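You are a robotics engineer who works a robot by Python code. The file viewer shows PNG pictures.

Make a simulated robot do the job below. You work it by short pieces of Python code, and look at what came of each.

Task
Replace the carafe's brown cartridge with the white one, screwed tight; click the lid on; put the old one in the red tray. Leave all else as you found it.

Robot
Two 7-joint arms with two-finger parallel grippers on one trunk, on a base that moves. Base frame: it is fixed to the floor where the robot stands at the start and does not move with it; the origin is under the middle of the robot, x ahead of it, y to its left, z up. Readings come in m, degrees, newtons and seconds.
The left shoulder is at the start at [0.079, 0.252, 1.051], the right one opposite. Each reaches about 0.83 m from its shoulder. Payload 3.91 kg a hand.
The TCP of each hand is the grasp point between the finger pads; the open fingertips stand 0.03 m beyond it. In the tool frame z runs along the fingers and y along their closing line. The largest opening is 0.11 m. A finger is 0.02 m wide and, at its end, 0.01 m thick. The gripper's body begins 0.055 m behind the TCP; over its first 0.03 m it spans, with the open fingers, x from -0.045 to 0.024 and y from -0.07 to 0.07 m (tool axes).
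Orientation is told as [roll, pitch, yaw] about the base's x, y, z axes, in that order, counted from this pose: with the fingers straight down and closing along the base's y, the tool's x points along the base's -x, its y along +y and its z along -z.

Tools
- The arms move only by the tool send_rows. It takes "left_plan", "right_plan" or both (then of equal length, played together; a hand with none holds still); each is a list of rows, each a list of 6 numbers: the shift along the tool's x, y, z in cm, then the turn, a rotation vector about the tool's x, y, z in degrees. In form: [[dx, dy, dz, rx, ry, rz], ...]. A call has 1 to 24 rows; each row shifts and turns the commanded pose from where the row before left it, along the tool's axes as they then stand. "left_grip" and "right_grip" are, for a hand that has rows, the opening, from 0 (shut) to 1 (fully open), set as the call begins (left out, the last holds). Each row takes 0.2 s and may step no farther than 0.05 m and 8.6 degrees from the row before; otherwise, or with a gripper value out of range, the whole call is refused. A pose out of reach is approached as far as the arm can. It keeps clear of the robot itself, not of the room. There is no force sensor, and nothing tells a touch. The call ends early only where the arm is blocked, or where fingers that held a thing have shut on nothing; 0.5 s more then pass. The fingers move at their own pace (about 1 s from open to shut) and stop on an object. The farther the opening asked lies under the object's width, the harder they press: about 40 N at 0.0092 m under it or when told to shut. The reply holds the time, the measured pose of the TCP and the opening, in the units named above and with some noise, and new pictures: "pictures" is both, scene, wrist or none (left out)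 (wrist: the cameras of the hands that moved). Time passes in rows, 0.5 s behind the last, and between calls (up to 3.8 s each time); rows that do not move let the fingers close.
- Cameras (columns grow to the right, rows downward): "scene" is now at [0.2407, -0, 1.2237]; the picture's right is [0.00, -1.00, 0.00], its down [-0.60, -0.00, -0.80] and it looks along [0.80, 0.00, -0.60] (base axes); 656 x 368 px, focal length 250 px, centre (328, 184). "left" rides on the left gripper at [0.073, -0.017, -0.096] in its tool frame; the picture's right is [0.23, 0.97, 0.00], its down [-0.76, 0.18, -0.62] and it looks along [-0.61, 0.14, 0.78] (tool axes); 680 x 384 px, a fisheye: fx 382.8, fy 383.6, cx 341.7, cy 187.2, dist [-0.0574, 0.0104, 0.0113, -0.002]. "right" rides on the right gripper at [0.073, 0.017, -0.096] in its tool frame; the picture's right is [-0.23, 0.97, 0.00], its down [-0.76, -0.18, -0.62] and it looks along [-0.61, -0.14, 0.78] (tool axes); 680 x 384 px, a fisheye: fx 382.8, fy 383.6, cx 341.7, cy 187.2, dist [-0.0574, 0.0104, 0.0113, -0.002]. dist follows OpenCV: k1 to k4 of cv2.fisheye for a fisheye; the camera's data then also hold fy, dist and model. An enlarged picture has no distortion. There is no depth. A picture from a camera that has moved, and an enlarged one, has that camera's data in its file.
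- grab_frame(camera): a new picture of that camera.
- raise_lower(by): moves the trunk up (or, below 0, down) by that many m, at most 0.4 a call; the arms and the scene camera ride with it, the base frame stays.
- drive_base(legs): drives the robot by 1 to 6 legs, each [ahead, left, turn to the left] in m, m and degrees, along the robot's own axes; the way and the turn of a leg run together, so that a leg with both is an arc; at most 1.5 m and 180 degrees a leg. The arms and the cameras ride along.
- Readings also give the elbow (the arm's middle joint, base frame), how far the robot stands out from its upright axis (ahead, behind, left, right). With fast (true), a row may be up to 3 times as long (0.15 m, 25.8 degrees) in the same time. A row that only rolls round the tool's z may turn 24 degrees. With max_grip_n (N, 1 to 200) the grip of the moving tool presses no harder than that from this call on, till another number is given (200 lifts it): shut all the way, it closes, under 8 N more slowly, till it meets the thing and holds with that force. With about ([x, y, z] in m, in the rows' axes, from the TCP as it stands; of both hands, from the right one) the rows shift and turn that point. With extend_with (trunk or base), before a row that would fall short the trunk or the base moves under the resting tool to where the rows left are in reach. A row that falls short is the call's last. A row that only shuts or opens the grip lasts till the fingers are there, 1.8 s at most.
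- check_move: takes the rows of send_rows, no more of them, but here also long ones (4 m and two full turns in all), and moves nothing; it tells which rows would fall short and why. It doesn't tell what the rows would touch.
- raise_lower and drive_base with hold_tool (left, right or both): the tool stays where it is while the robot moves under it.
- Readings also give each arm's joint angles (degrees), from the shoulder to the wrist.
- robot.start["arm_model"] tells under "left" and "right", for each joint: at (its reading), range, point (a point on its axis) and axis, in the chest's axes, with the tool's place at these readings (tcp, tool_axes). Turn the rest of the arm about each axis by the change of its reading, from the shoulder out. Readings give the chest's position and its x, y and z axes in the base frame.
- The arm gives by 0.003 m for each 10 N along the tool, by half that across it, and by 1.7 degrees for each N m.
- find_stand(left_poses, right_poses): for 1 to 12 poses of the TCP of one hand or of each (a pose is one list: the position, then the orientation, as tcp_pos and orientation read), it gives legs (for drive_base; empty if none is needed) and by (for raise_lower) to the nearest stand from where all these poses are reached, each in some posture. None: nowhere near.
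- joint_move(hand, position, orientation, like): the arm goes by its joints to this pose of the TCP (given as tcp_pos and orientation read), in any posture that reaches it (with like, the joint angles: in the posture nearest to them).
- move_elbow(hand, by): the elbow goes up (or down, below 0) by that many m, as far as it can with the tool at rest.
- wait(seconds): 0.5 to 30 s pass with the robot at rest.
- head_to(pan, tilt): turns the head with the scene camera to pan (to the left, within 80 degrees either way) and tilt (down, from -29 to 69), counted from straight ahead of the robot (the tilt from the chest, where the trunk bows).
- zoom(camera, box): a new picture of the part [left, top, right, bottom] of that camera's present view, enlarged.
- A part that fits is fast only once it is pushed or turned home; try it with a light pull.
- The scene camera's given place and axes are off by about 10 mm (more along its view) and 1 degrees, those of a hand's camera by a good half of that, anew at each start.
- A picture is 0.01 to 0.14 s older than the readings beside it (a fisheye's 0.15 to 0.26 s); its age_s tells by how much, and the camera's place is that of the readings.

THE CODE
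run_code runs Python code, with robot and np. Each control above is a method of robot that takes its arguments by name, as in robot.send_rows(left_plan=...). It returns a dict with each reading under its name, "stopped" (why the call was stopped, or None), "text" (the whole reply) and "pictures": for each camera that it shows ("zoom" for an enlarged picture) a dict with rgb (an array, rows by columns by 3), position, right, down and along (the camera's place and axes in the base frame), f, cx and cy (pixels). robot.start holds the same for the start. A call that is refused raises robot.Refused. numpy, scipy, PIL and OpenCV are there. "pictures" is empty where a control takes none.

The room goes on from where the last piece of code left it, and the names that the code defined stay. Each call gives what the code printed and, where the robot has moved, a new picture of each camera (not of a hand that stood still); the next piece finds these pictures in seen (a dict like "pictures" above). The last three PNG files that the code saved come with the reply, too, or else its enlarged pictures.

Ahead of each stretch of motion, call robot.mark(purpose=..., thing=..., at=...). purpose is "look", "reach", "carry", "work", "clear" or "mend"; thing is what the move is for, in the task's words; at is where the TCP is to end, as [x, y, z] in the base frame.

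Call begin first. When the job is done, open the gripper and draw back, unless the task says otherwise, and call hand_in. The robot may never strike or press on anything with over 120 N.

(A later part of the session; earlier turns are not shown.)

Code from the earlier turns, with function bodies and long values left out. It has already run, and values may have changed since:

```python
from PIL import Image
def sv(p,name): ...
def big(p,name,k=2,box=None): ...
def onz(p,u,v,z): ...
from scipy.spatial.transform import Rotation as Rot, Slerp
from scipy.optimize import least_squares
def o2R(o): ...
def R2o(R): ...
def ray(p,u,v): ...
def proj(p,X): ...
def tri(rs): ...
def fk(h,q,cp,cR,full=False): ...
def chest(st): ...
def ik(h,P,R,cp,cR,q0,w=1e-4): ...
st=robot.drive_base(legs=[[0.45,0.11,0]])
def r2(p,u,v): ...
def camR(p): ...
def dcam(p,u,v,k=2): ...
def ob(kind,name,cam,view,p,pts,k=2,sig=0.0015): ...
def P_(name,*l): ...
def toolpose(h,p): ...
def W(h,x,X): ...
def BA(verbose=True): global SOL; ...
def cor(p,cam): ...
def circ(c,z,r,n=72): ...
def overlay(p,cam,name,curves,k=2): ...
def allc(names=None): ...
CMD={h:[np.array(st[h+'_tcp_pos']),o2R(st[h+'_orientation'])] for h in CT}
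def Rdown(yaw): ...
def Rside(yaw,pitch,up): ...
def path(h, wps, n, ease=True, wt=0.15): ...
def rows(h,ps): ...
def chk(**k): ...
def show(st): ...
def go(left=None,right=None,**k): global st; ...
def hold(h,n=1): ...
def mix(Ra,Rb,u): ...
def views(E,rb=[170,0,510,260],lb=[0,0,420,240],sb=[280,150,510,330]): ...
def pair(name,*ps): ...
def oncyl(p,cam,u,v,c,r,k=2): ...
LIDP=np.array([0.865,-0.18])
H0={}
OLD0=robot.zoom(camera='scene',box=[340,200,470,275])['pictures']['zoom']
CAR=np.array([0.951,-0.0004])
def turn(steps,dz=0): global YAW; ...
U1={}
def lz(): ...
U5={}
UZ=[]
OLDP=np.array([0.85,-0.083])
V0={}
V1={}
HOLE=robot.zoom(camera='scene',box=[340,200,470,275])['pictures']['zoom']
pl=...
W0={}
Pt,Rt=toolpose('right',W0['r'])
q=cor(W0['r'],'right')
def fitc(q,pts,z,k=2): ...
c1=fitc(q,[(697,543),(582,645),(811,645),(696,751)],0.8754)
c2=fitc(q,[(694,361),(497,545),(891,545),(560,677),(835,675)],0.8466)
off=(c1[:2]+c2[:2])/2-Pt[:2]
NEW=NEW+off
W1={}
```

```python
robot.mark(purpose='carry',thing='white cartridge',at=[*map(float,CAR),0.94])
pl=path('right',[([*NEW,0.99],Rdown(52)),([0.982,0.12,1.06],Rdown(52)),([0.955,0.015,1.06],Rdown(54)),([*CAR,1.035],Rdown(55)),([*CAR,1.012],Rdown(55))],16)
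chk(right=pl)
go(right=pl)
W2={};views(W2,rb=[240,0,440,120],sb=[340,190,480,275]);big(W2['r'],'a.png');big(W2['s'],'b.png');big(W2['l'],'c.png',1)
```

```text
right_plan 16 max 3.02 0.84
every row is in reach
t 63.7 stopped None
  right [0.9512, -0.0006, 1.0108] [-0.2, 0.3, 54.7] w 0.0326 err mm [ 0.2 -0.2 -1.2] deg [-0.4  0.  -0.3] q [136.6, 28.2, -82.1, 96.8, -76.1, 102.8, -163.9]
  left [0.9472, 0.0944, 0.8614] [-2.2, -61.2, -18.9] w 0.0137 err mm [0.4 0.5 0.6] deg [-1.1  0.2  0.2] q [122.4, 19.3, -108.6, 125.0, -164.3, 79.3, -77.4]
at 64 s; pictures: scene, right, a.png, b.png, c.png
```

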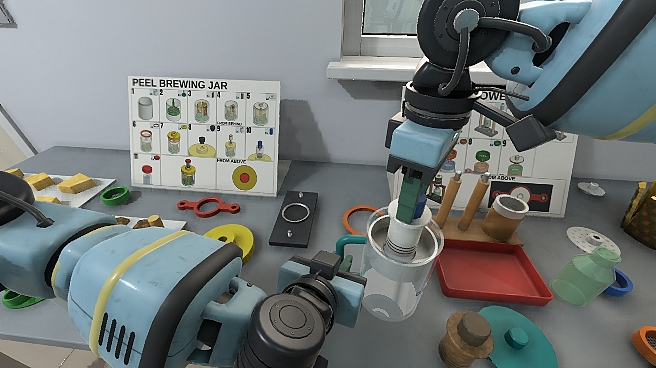

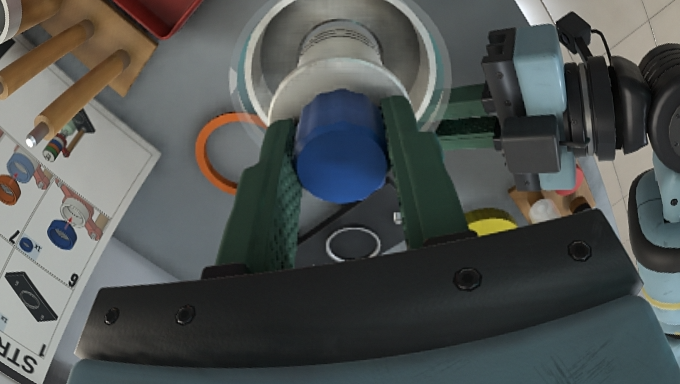

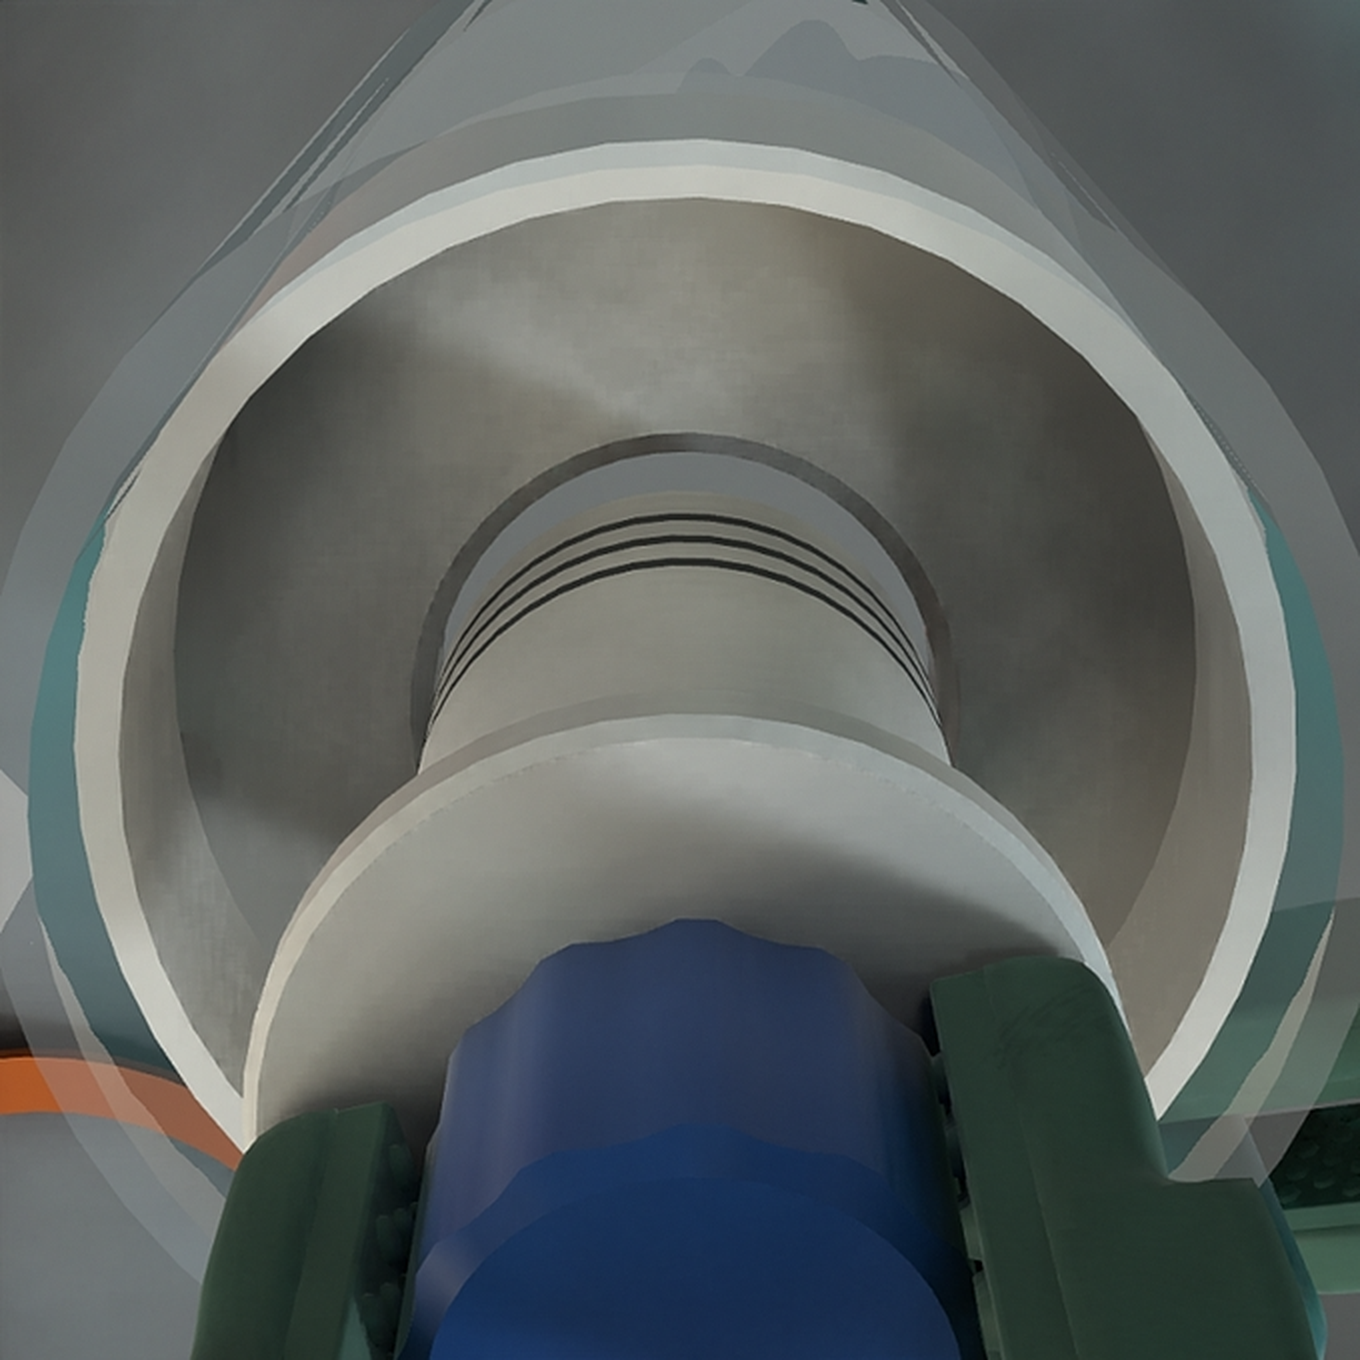

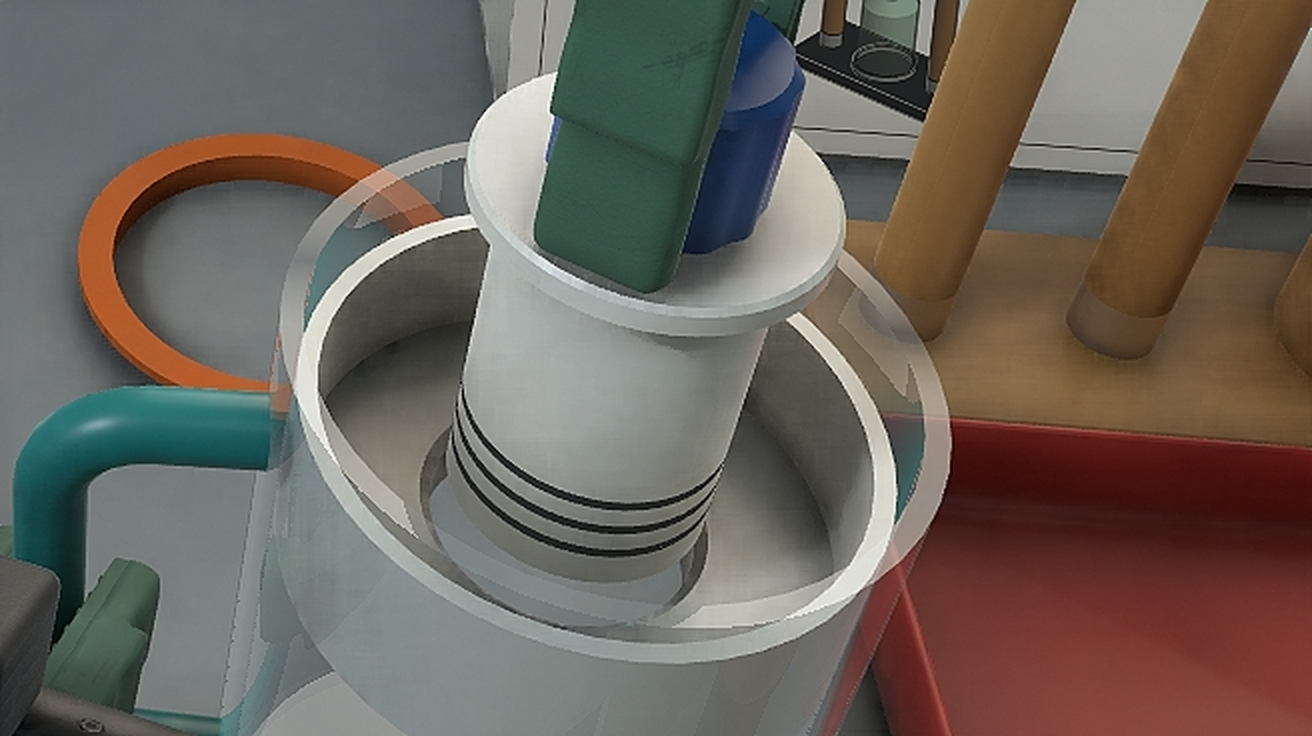

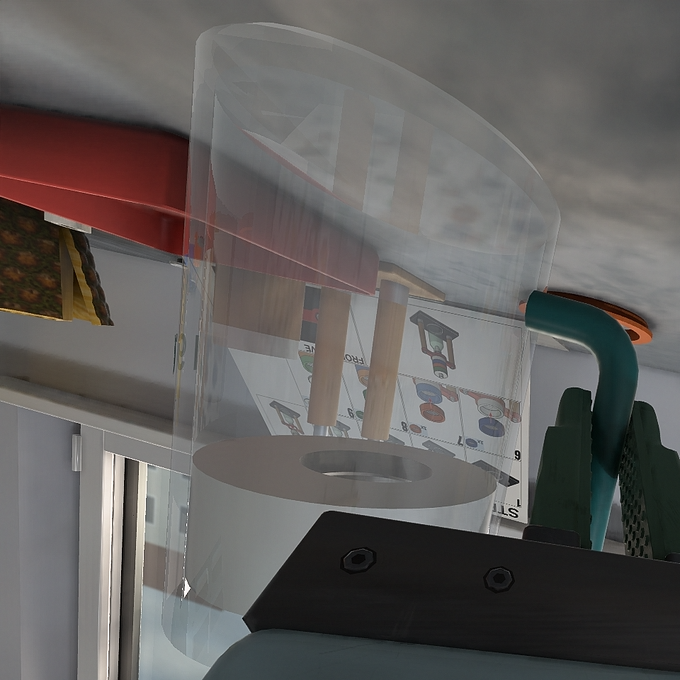

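```python
go(right=[(np.r_[CAR,z],Rdown(55)) for z in(1.007,1.002,0.997,0.991)])
if st['right_tcp_pos'][2]<0.9925:
    go(right=[(np.r_[CAR,z],Rdown(55)) for z in(0.982,0.970,0.958,0.949,0.943,0.939)])
X0=lz();pair('b.png',UZ[1],X0)
X0r=robot.zoom(camera='right',box=[170,0,510,260])['pictures']['zoom'];pair('a.png',U5['r'],X0r)
```

```text
t 64.8 stopped None
  right [0.9511, -0.0008, 0.9893] [-0.2, 0.3, 54.7] w 0.0326 err mm [ 0.1 -0.4 -1.7] deg [-0.4  0.  -0.3] q [134.5, 28.7, -82.9, 98.3, -77.9, 101.1, -163.5]
  left [0.9472, 0.0944, 0.8613] [-2.3, -61.2, -18.9] w 0.0137 err mm [0.4 0.5 0.5] deg [-1.1  0.2  0.1] q [122.4, 19.3, -108.6, 125.0, -164.3, 79.3, -77.4]
t 66.4 stopped None
  right [0.9523, -0.0011, 0.9418] [-0.1, 0.2, 54.7] w 0.0326 err mm [ 1.3 -0.7  2.8] deg [-0.2  0.  -0.3] q [130.5, 29.9, -85.8, 101.2, -82.0, 96.5, -162.9]
  left [0.9471, 0.0943, 0.8612] [-2.5, -61.3, -18.8] w 0.0137 err mm [0.3 0.4 0.4] deg [-1.2  0.1  0. ] q [122.4, 19.3, -108.6, 124.9, -164.4, 79.3, -77.4]
at 66 s; pictures: scene, right, b.png, a.png
```

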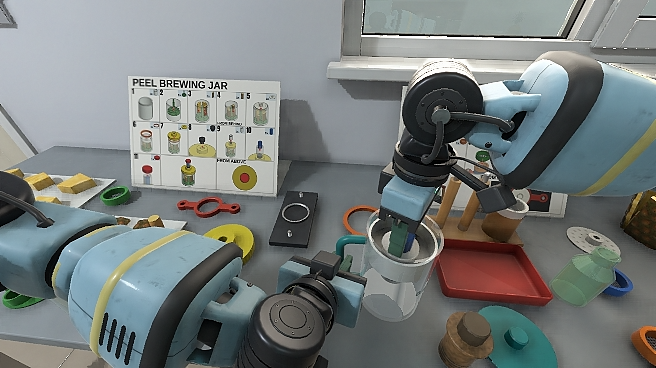

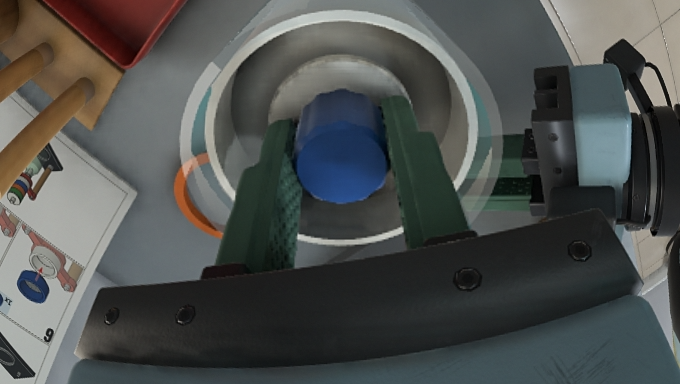

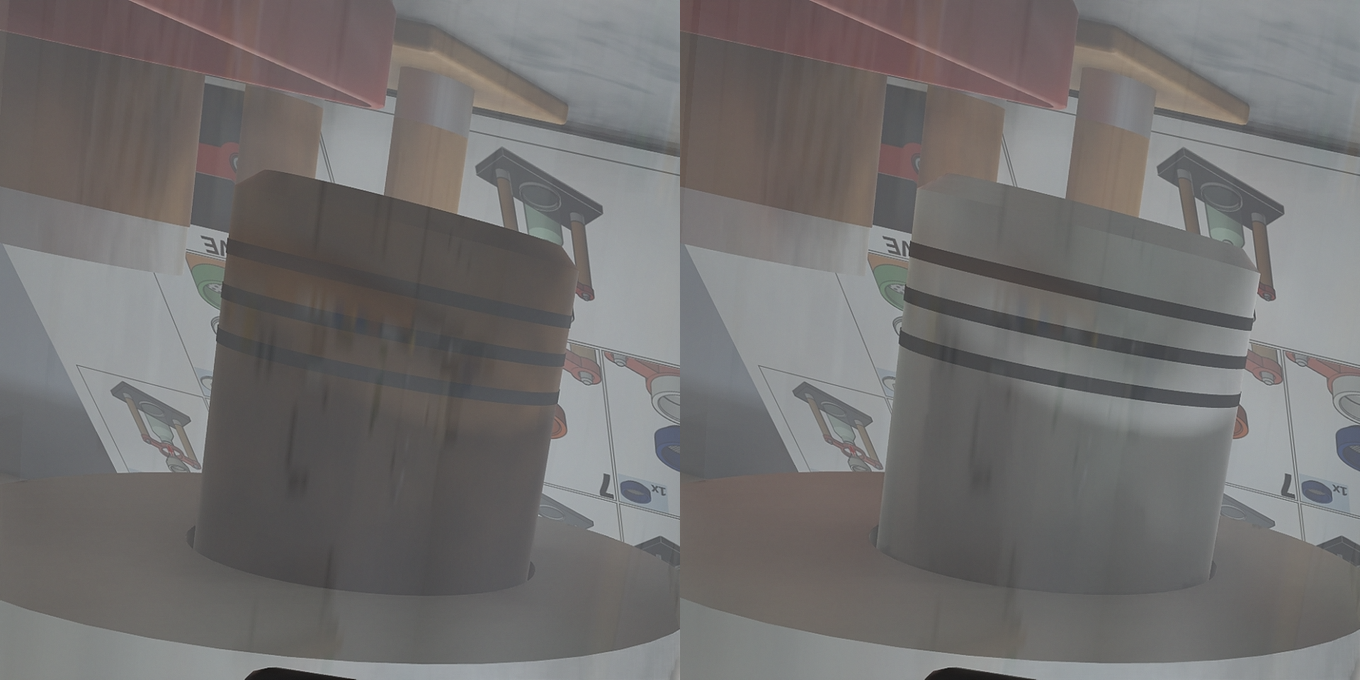

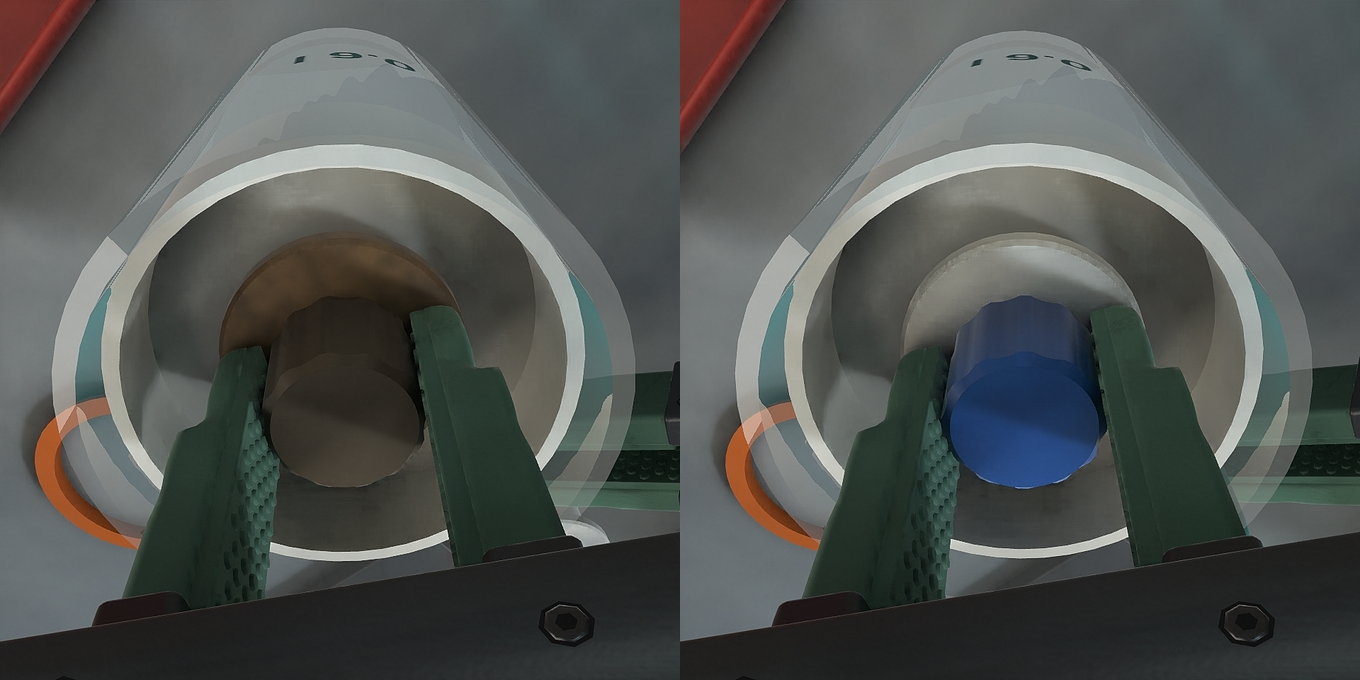

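```python
robot.mark(purpose='work',thing='white cartridge',at=[*map(float,CAR),0.935])
YAW=55
go(right=turn([-6,-10,-14]+[-18]*16+[-12],dz=-0.001))
X1=lz();pair('b.png',X0,X1)
X1r=robot.zoom(camera='right',box=[170,0,510,260])['pictures']['zoom'];pair('a.png',X0r,X1r)
```

```text
t 70.8 stopped None
  right [0.9511, -0.0011, 0.9375] [-0.3, -0.1, 84.7] w 0.0326 err mm [ 0.1 -0.7 -0.5] deg [ 0.1 -0.3 -0.3] q [146.6, 28.3, -107.2, 101.8, -70.9, 80.8, 164.0]
  left [0.9471, 0.0943, 0.8613] [-2.2, -61.5, -18.9] w 0.0137 err mm [0.3 0.4 0.5] deg [-1.2 -0.1  0.2] q [122.2, 19.3, -108.8, 124.9, -164.8, 79.2, -77.3]
at 71 s; pictures: scene, right, b.png, a.png
```

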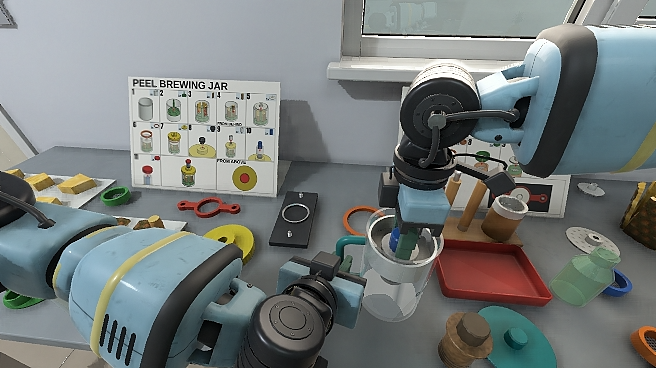

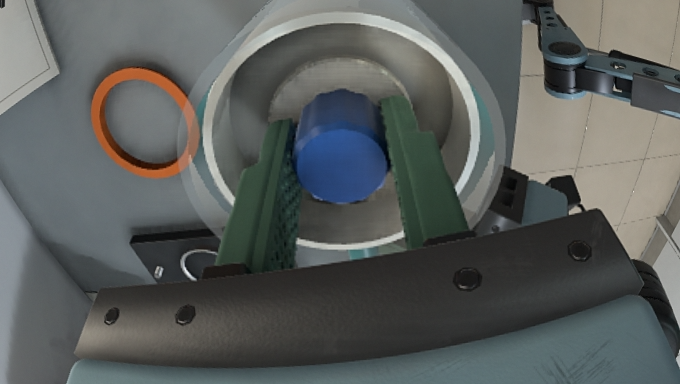

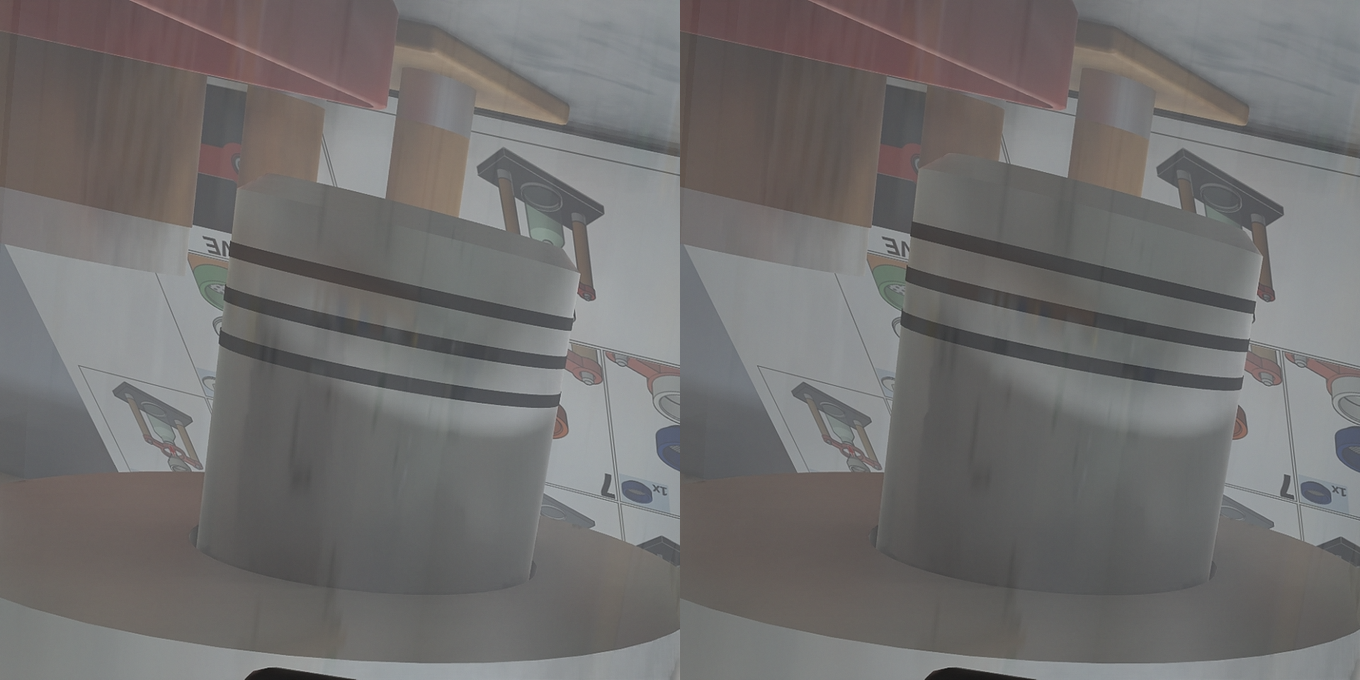

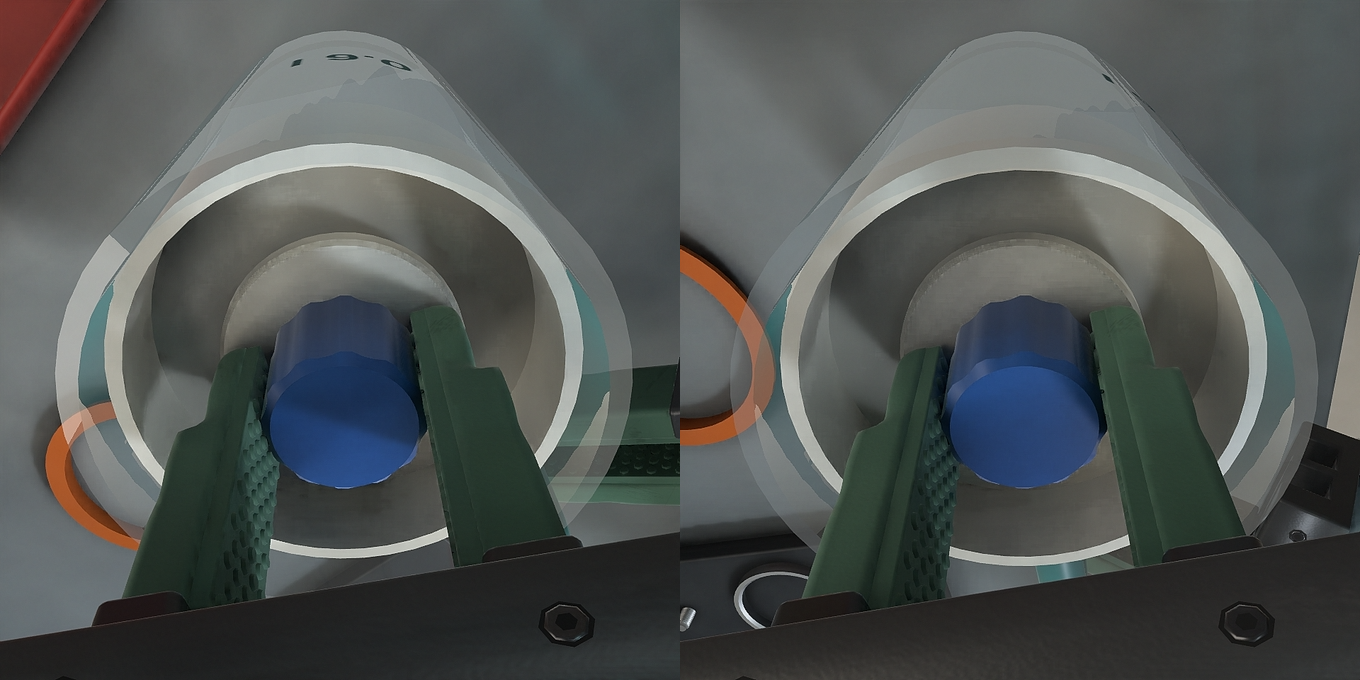

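```python
go(right=hold('right'),right_grip=0.44)
go(right=turn([12]+[23.5]*13+[12.5]))
go(right=hold('right'),right_grip=0)
X2a=robot.zoom(camera='right',box=[170,0,510,260])['pictures']['zoom']
go(right=turn([-10,-16]+[-18]*15+[-14,-12,-8],dz=-0.0025))
X2=lz();pair('b.png',U1['z'],X2)
X2r=robot.zoom(camera='right',box=[170,0,510,260])['pictures']['zoom'];pair('a.png',X2a,X2r)
```

```text
t 71.4 stopped None
  right [0.9511, -0.0007, 0.9375] [0.1, 0.0, 85.1] w 0.0485 err mm [ 0.1 -0.3 -0.5] deg [0.  0.1 0.1] q [146.5, 28.3, -107.1, 101.6, -70.7, 80.9, 163.5]
  left [0.9472, 0.0943, 0.8613] [-2.4, -61.2, -18.8] w 0.0137 err mm [0.4 0.4 0.5] deg [-1.2  0.2  0.1] q [122.2, 19.3, -108.8, 124.8, -164.5, 79.2, -77.3]
t 74.8 stopped None
  right [0.9512, -0.0006, 0.9377] [-0.2, 0.1, 55.2] w 0.0485 err mm [ 0.2 -0.2 -0.3] deg [-0.2 -0.1  0.2] q [130.4, 29.9, -86.1, 101.5, -82.2, 96.3, -163.0]
  left [0.9471, 0.0943, 0.8614] [-2.2, -61.2, -19.0] w 0.0137 err mm [0.3 0.4 0.6] deg [-1.1  0.2  0.1] q [122.5, 19.3, -108.6, 125.0, -164.2, 79.3, -77.5]
t 75.8 stopped None
  right [0.9516, -0.0008, 0.9375] [-0.1, 0.2, 55.1] w 0.0327 err mm [ 0.6 -0.4 -0.5] deg [-0.2  0.   0.1] q [130.4, 29.8, -86.1, 101.4, -82.2, 96.3, -163.0]
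  left [0.9472, 0.0944, 0.8612] [-2.3, -61.2, -18.9] w 0.0137 err mm [0.4 0.5 0.4] deg [-1.1  0.2  0.1] q [122.5, 19.3, -108.6, 125.0, -164.2, 79.3, -77.5]
t 80.8 stopped None
  right [0.9503, -0.0002, 0.9364] [-0.4, 0.2, 84.8] w 0.0327 err mm [-0.7  0.2  0.9] deg [-0.2 -0.4 -0.2] q [146.0, 28.3, -106.8, 101.7, -71.3, 81.1, 164.0]
  left [0.9472, 0.0943, 0.8613] [-2.2, -61.0, -19.1] w 0.0137 err mm [0.4 0.4 0.5] deg [-1.   0.4 -0. ] q [122.3, 19.3, -108.7, 124.9, -164.3, 79.2, -77.4]
at 81 s; pictures: scene, b.png, a.png
```

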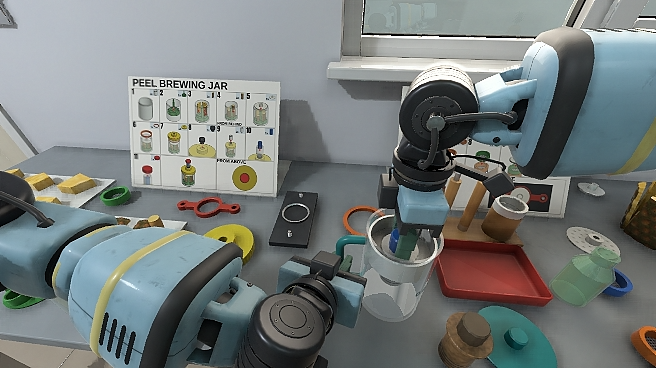

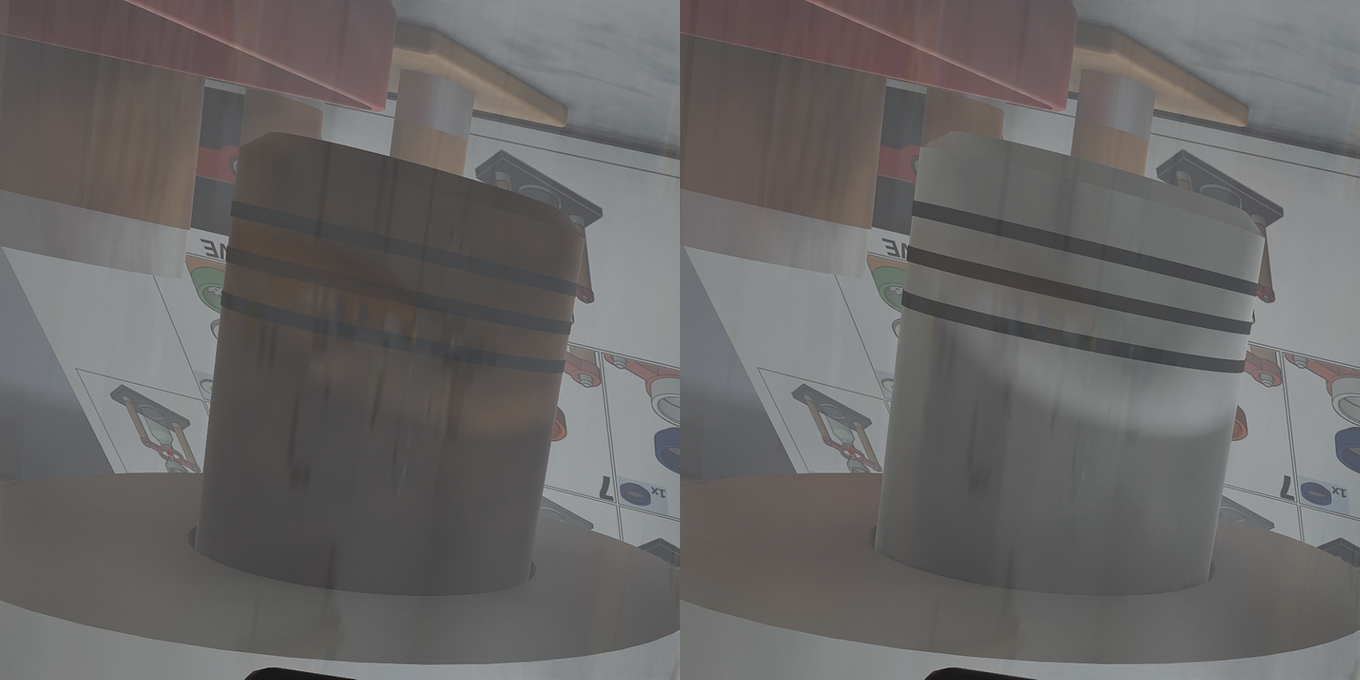

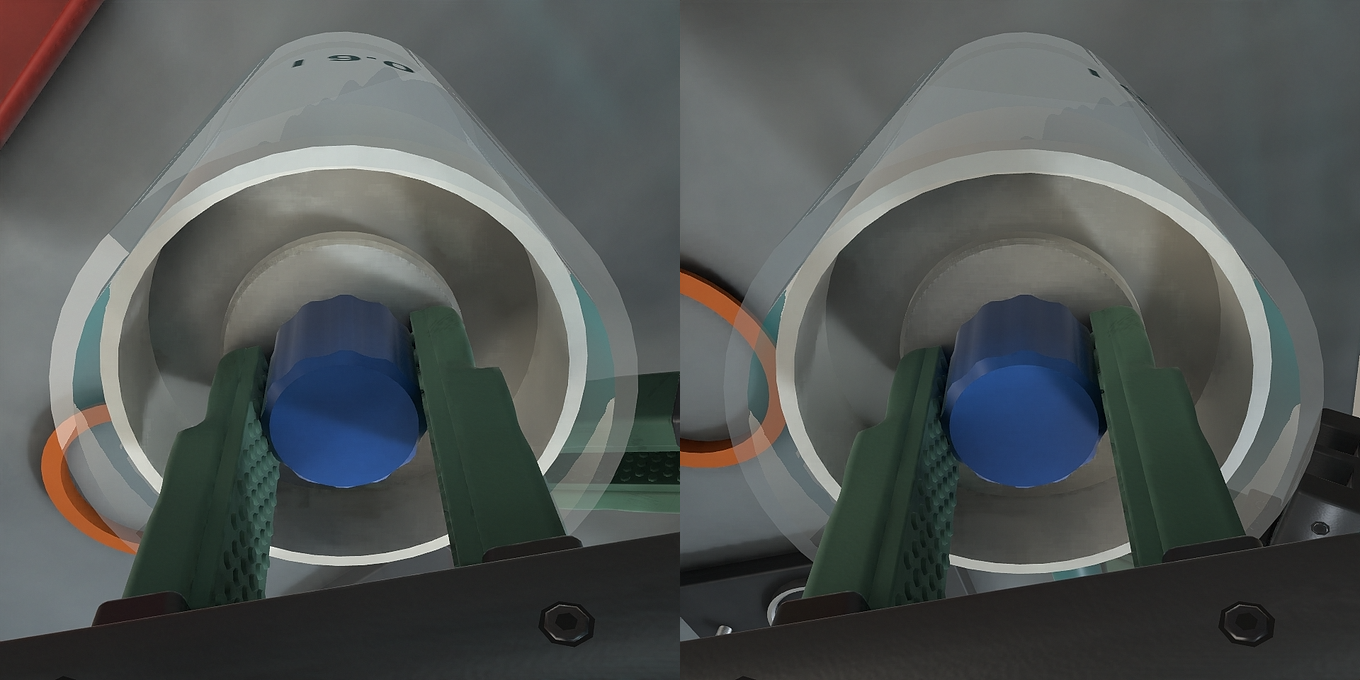

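```python
def rz(): return robot.zoom(camera='right',box=[170,0,510,260])['pictures']['zoom']
def lag(): return Rot.from_matrix(o2R(st['right_orientation'])@CMD['right'][1].T).as_rotvec(degrees=True)[2]
go(right=hold('right'),right_grip=0.44)
go(right=turn([13]+[23.5]*4+[13]))
go(right=hold('right'),right_grip=0)
X3a=rz()
go(right=turn([-8,-12,-12,-10,-8,-6,-5,-4],dz=-0.0005))
X3=lz();X3r=rz();pair('b.png',X2,X3);pair('a.png',X3a,X3r);print(YAW,lag())
```

```text
t 82.0 stopped None
  right [0.9512, -0.0012, 0.9375] [-0.4, 0.2, 84.8] w 0.0488 err mm [ 0.2 -0.8  2. ] deg [-0.2 -0.4 -0.2] q [146.1, 28.3, -106.7, 101.6, -71.2, 81.2, 164.0]
  left [0.9472, 0.0944, 0.8612] [-2.4, -61.1, -18.9] w 0.0137 err mm [0.4 0.5 0.4] deg [-1.1  0.3 -0. ] q [122.3, 19.3, -108.7, 124.9, -164.3, 79.2, -77.4]
t 83.6 stopped None
  right [0.951, -0.0016, 0.9372] [-0.1, 0.0, -154.9] w 0.0488 err mm [ 0.  -1.2  1.7] deg [0.1 0.  0.1] q [138.0, 29.9, -96.4, 101.6, -76.9, 88.5, 45.6]
  left [0.9472, 0.0944, 0.8612] [-2.4, -61.1, -19.0] w 0.0137 err mm [0.4 0.5 0.4] deg [-1.1  0.3 -0.1] q [122.3, 19.3, -108.7, 124.9, -164.4, 79.2, -77.4]
t 84.5 stopped None
  right [0.951, -0.0017, 0.9372] [-0.1, 0.0, -154.8] w 0.033 err mm [ 0.  -1.3  1.7] deg [0.1 0.  0.2] q [138.0, 29.9, -96.4, 101.6, -76.9, 88.5, 45.5]
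  left [0.9472, 0.0944, 0.8612] [-2.4, -61.1, -19.0] w 0.0137 err mm [0.4 0.5 0.4] deg [-1.1  0.3 -0.1] q [122.3, 19.3, -108.7, 124.9, -164.3, 79.2, -77.4]
t 86.5 stopped None
  right [0.9506, 0.0002, 0.936] [-0.1, -0.2, 141.0] w 0.033 err mm [-0.4  0.6  1. ] deg [0.2 0.1 1. ] q [141.5, 29.6, -100.9, 101.9, -74.4, 85.2, 109.0]
  left [0.9492, 0.0941, 0.8608] [-2.3, -61.0, -19.4] w 0.0138 err mm [2.4 0.2 0. ] deg [-1.   0.4 -0.4] q [122.4, 19.6, -108.7, 124.7, -164.1, 78.3, -77.8]
-220.0 0.9998241978233762
at 86 s; pictures: scene, right, b.png, a.png
```

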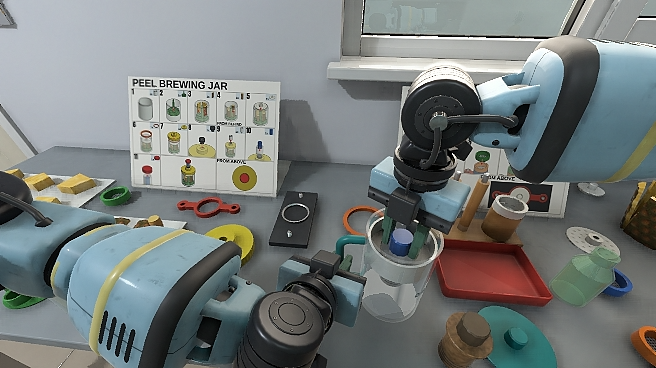

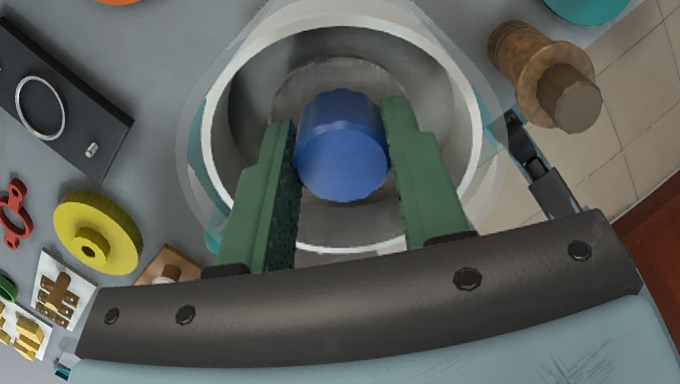

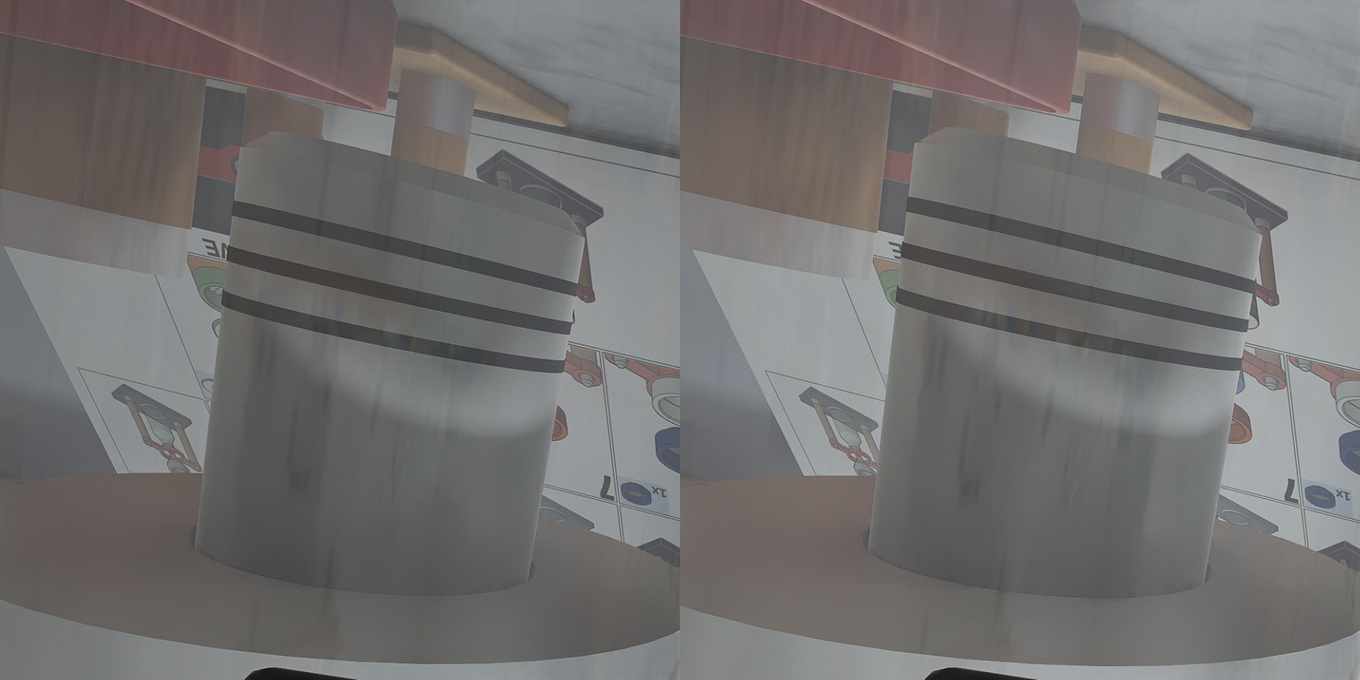

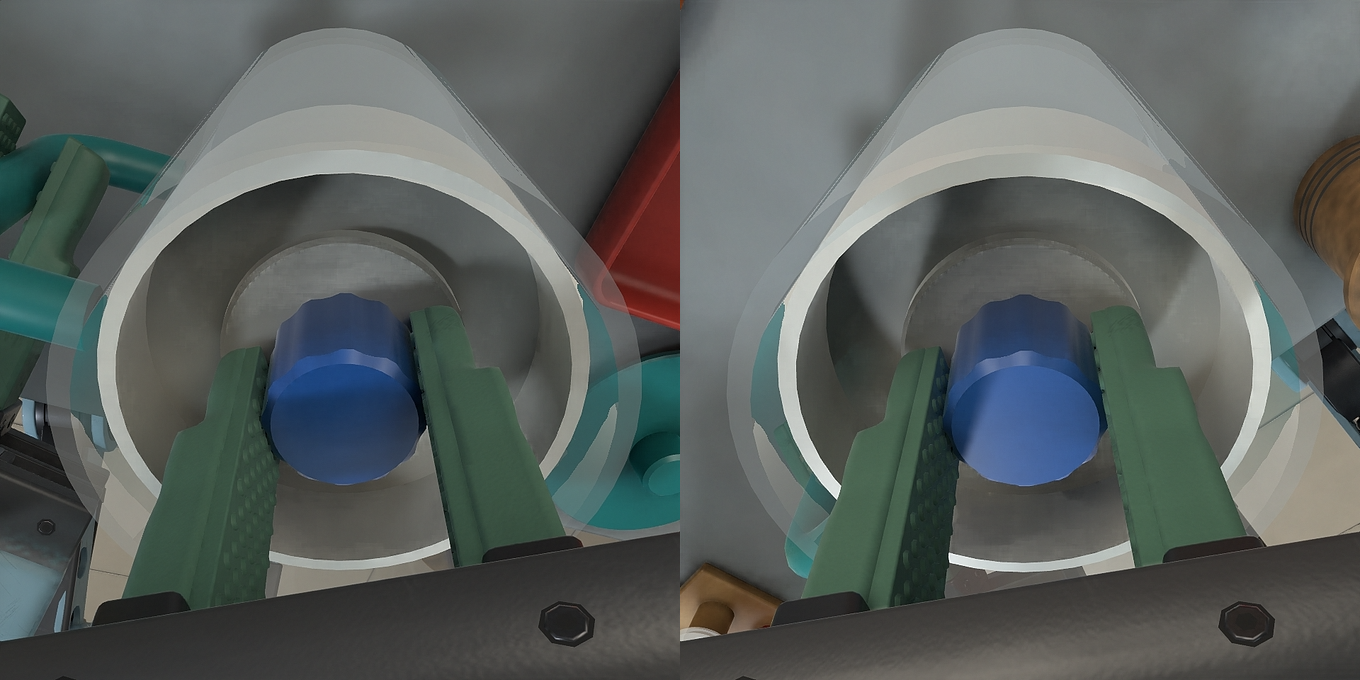

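```python
sA=robot.zoom(camera='scene',box=[320,225,440,300])['pictures']['zoom']
go(right=turn([-2.5,-2.5]))
sB=robot.zoom(camera='scene',box=[320,225,440,300])['pictures']['zoom']
X4=lz();X4r=rz();pair('b.png',X3,X4);pair('a.png',X3r,X4r);pair('c.png',sA,sB);print(YAW,lag())
```

```text
t 87.3 stopped None
  right [0.9505, 0.0003, 0.936] [0.2, -0.2, 136.4] w 0.0326 err mm [-0.5  0.7  1. ] deg [-0.   0.3  1.4] q [141.7, 29.4, -101.2, 101.7, -74.2, 85.1, 113.5]
  left [0.9495, 0.0946, 0.8607] [-2.5, -60.5, -19.2] w 0.0138 err mm [ 2.7  0.7 -0.1] deg [-1.   0.9 -0.4] q [122.5, 19.7, -108.6, 124.7, -163.7, 78.0, -77.9]
-225.0 1.4003462227024843
at 87 s; pictures: scene, right, b.png, a.png, c.png
```

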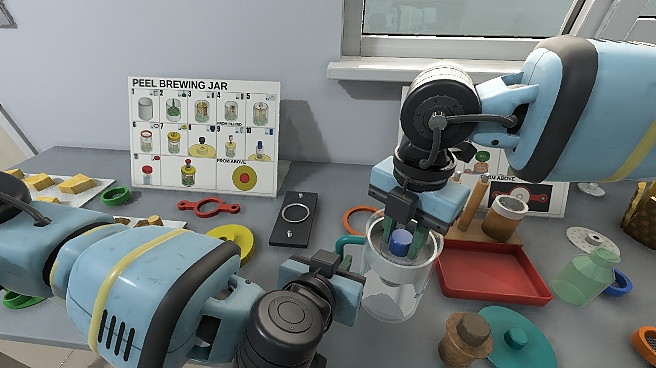

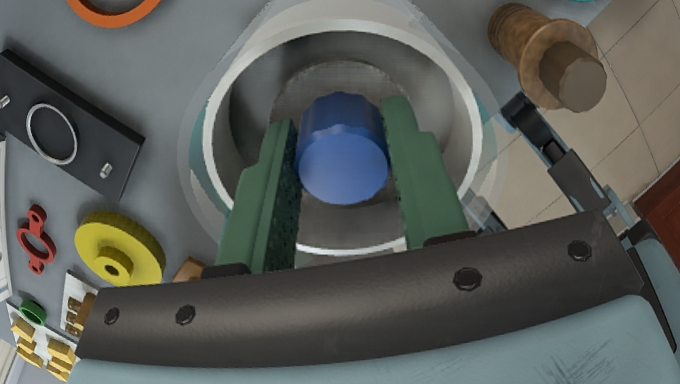

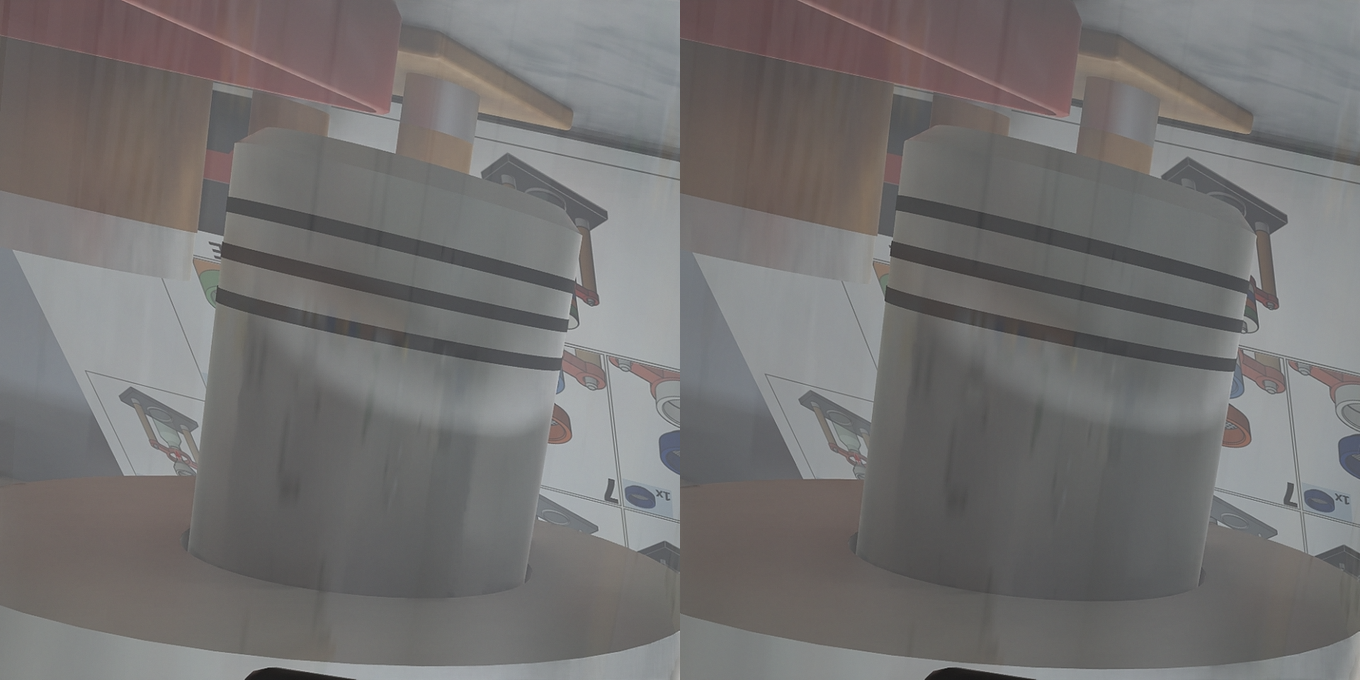

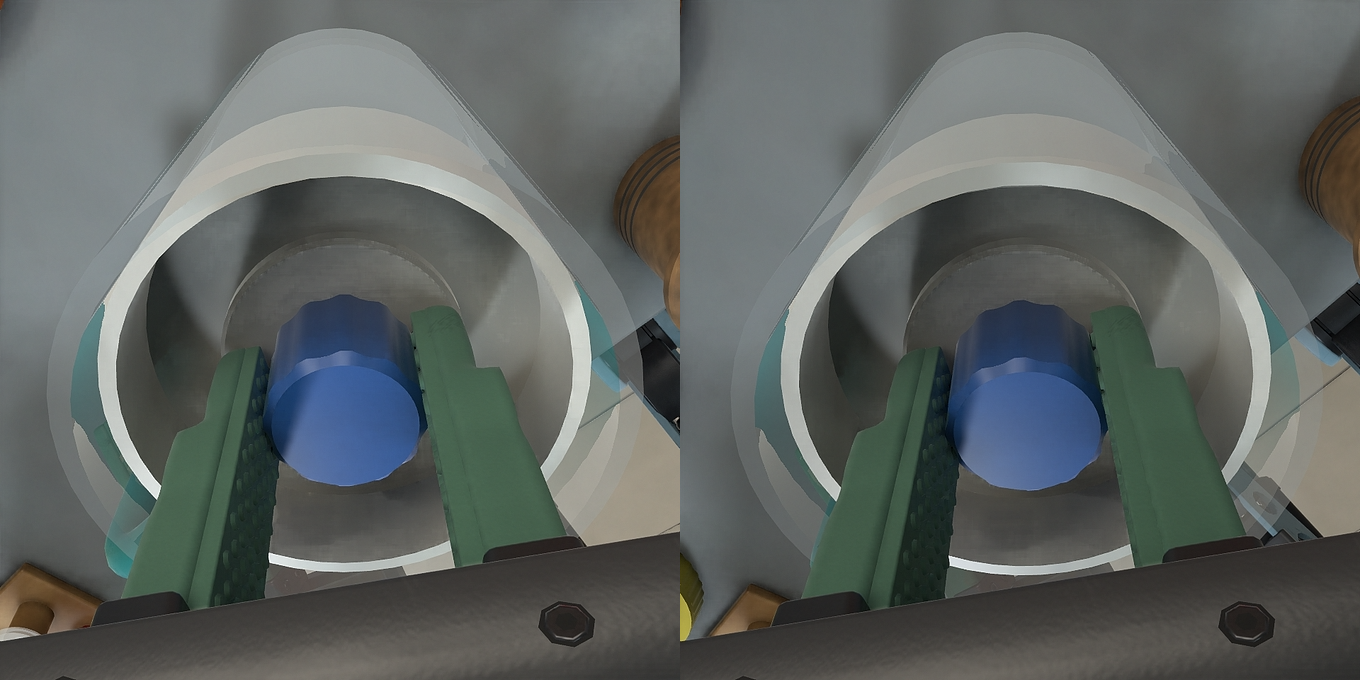

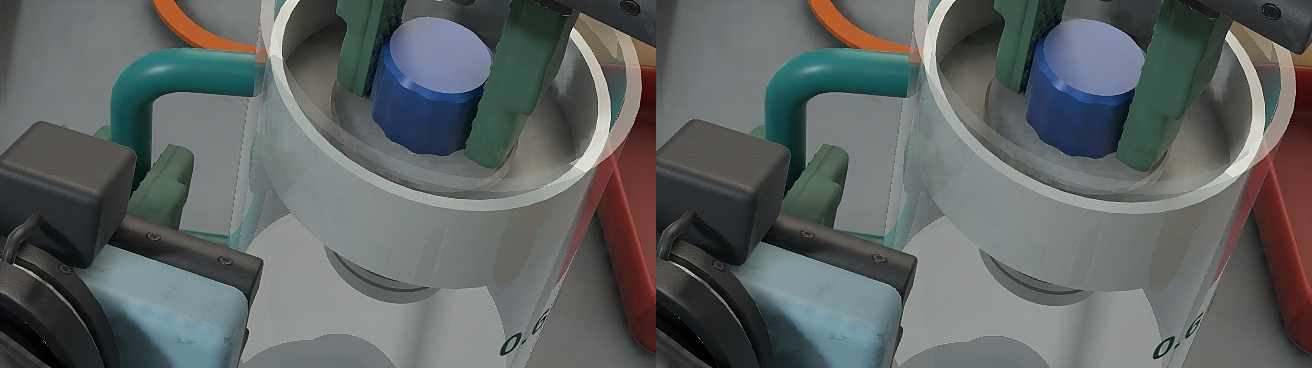

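```python
robot.mark(purpose='clear',thing='white cartridge',at=[*map(float,CAR),0.99])
go(right=hold('right'),right_grip=0.44)
robot.mark(purpose='reach',thing='lid',at=[*map(float,LIDP),0.82])
pl=path('right',[([*CAR,0.988],Rdown(-225)),([0.895,-0.135,0.985],Rdown(-190)),([*LIDP,0.915],Rdown(-168)),([*LIDP,0.855],Rdown(-165))],15)
chk(right=pl)
go(right=pl)
Y0={};views(Y0)
pair('b.png',H0['l'],Y0['l'])
RIM=robot.zoom(camera='scene',box=[340,200,470,275])['pictures']['zoom']
Image.fromarray(np.vstack([OLD0['rgb'],RIM['rgb']])).resize((1312,1472),Image.LANCZOS).save('c.png')
overlay(Y0['r'],'right','a.png',[circ(LIDP,0.7875,0.055),circ(LIDP,0.808,0.0111)]);print(toolpose('right',Y0['r'])[0])
```

```text
t 87.8 stopped None
  right [0.9508, 0.0006, 0.9351] [0.0, -0.2, 135.0] w 0.0489 err mm [-0.2  1.   0.1] deg [ 0.1  0.1 -0. ] q [142.2, 29.2, -102.0, 101.4, -73.7, 84.4, 114.6]
  left [0.9473, 0.0952, 0.8612] [-1.9, -60.8, -19.3] w 0.0138 err mm [0.5 1.3 0.4] deg [-0.8  0.5  0. ] q [122.5, 19.3, -108.6, 124.8, -163.7, 79.0, -77.7]
right_plan 15 max 3.48 6.54
every row is in reach
t 91.2 stopped None
  right [0.8637, -0.1797, 0.8542] [0.1, -0.1, -165.0] w 0.0489 err mm [-1.3  0.3 -0.8] deg [-0.1  0.1  0. ] q [134.3, 65.6, -104.4, 127.4, -88.7, 84.1, 46.0]
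  left [0.9471, 0.0953, 0.8611] [-2.1, -60.8, -19.1] w 0.0137 err mm [0.3 1.4 0.3] deg [-0.9  0.5  0.1] q [122.5, 19.4, -108.6, 125.0, -163.9, 78.9, -77.7]
[ 0.864  -0.1794  0.8546]
at 91 s; pictures: scene, right, b.png, c.png, a.png
```

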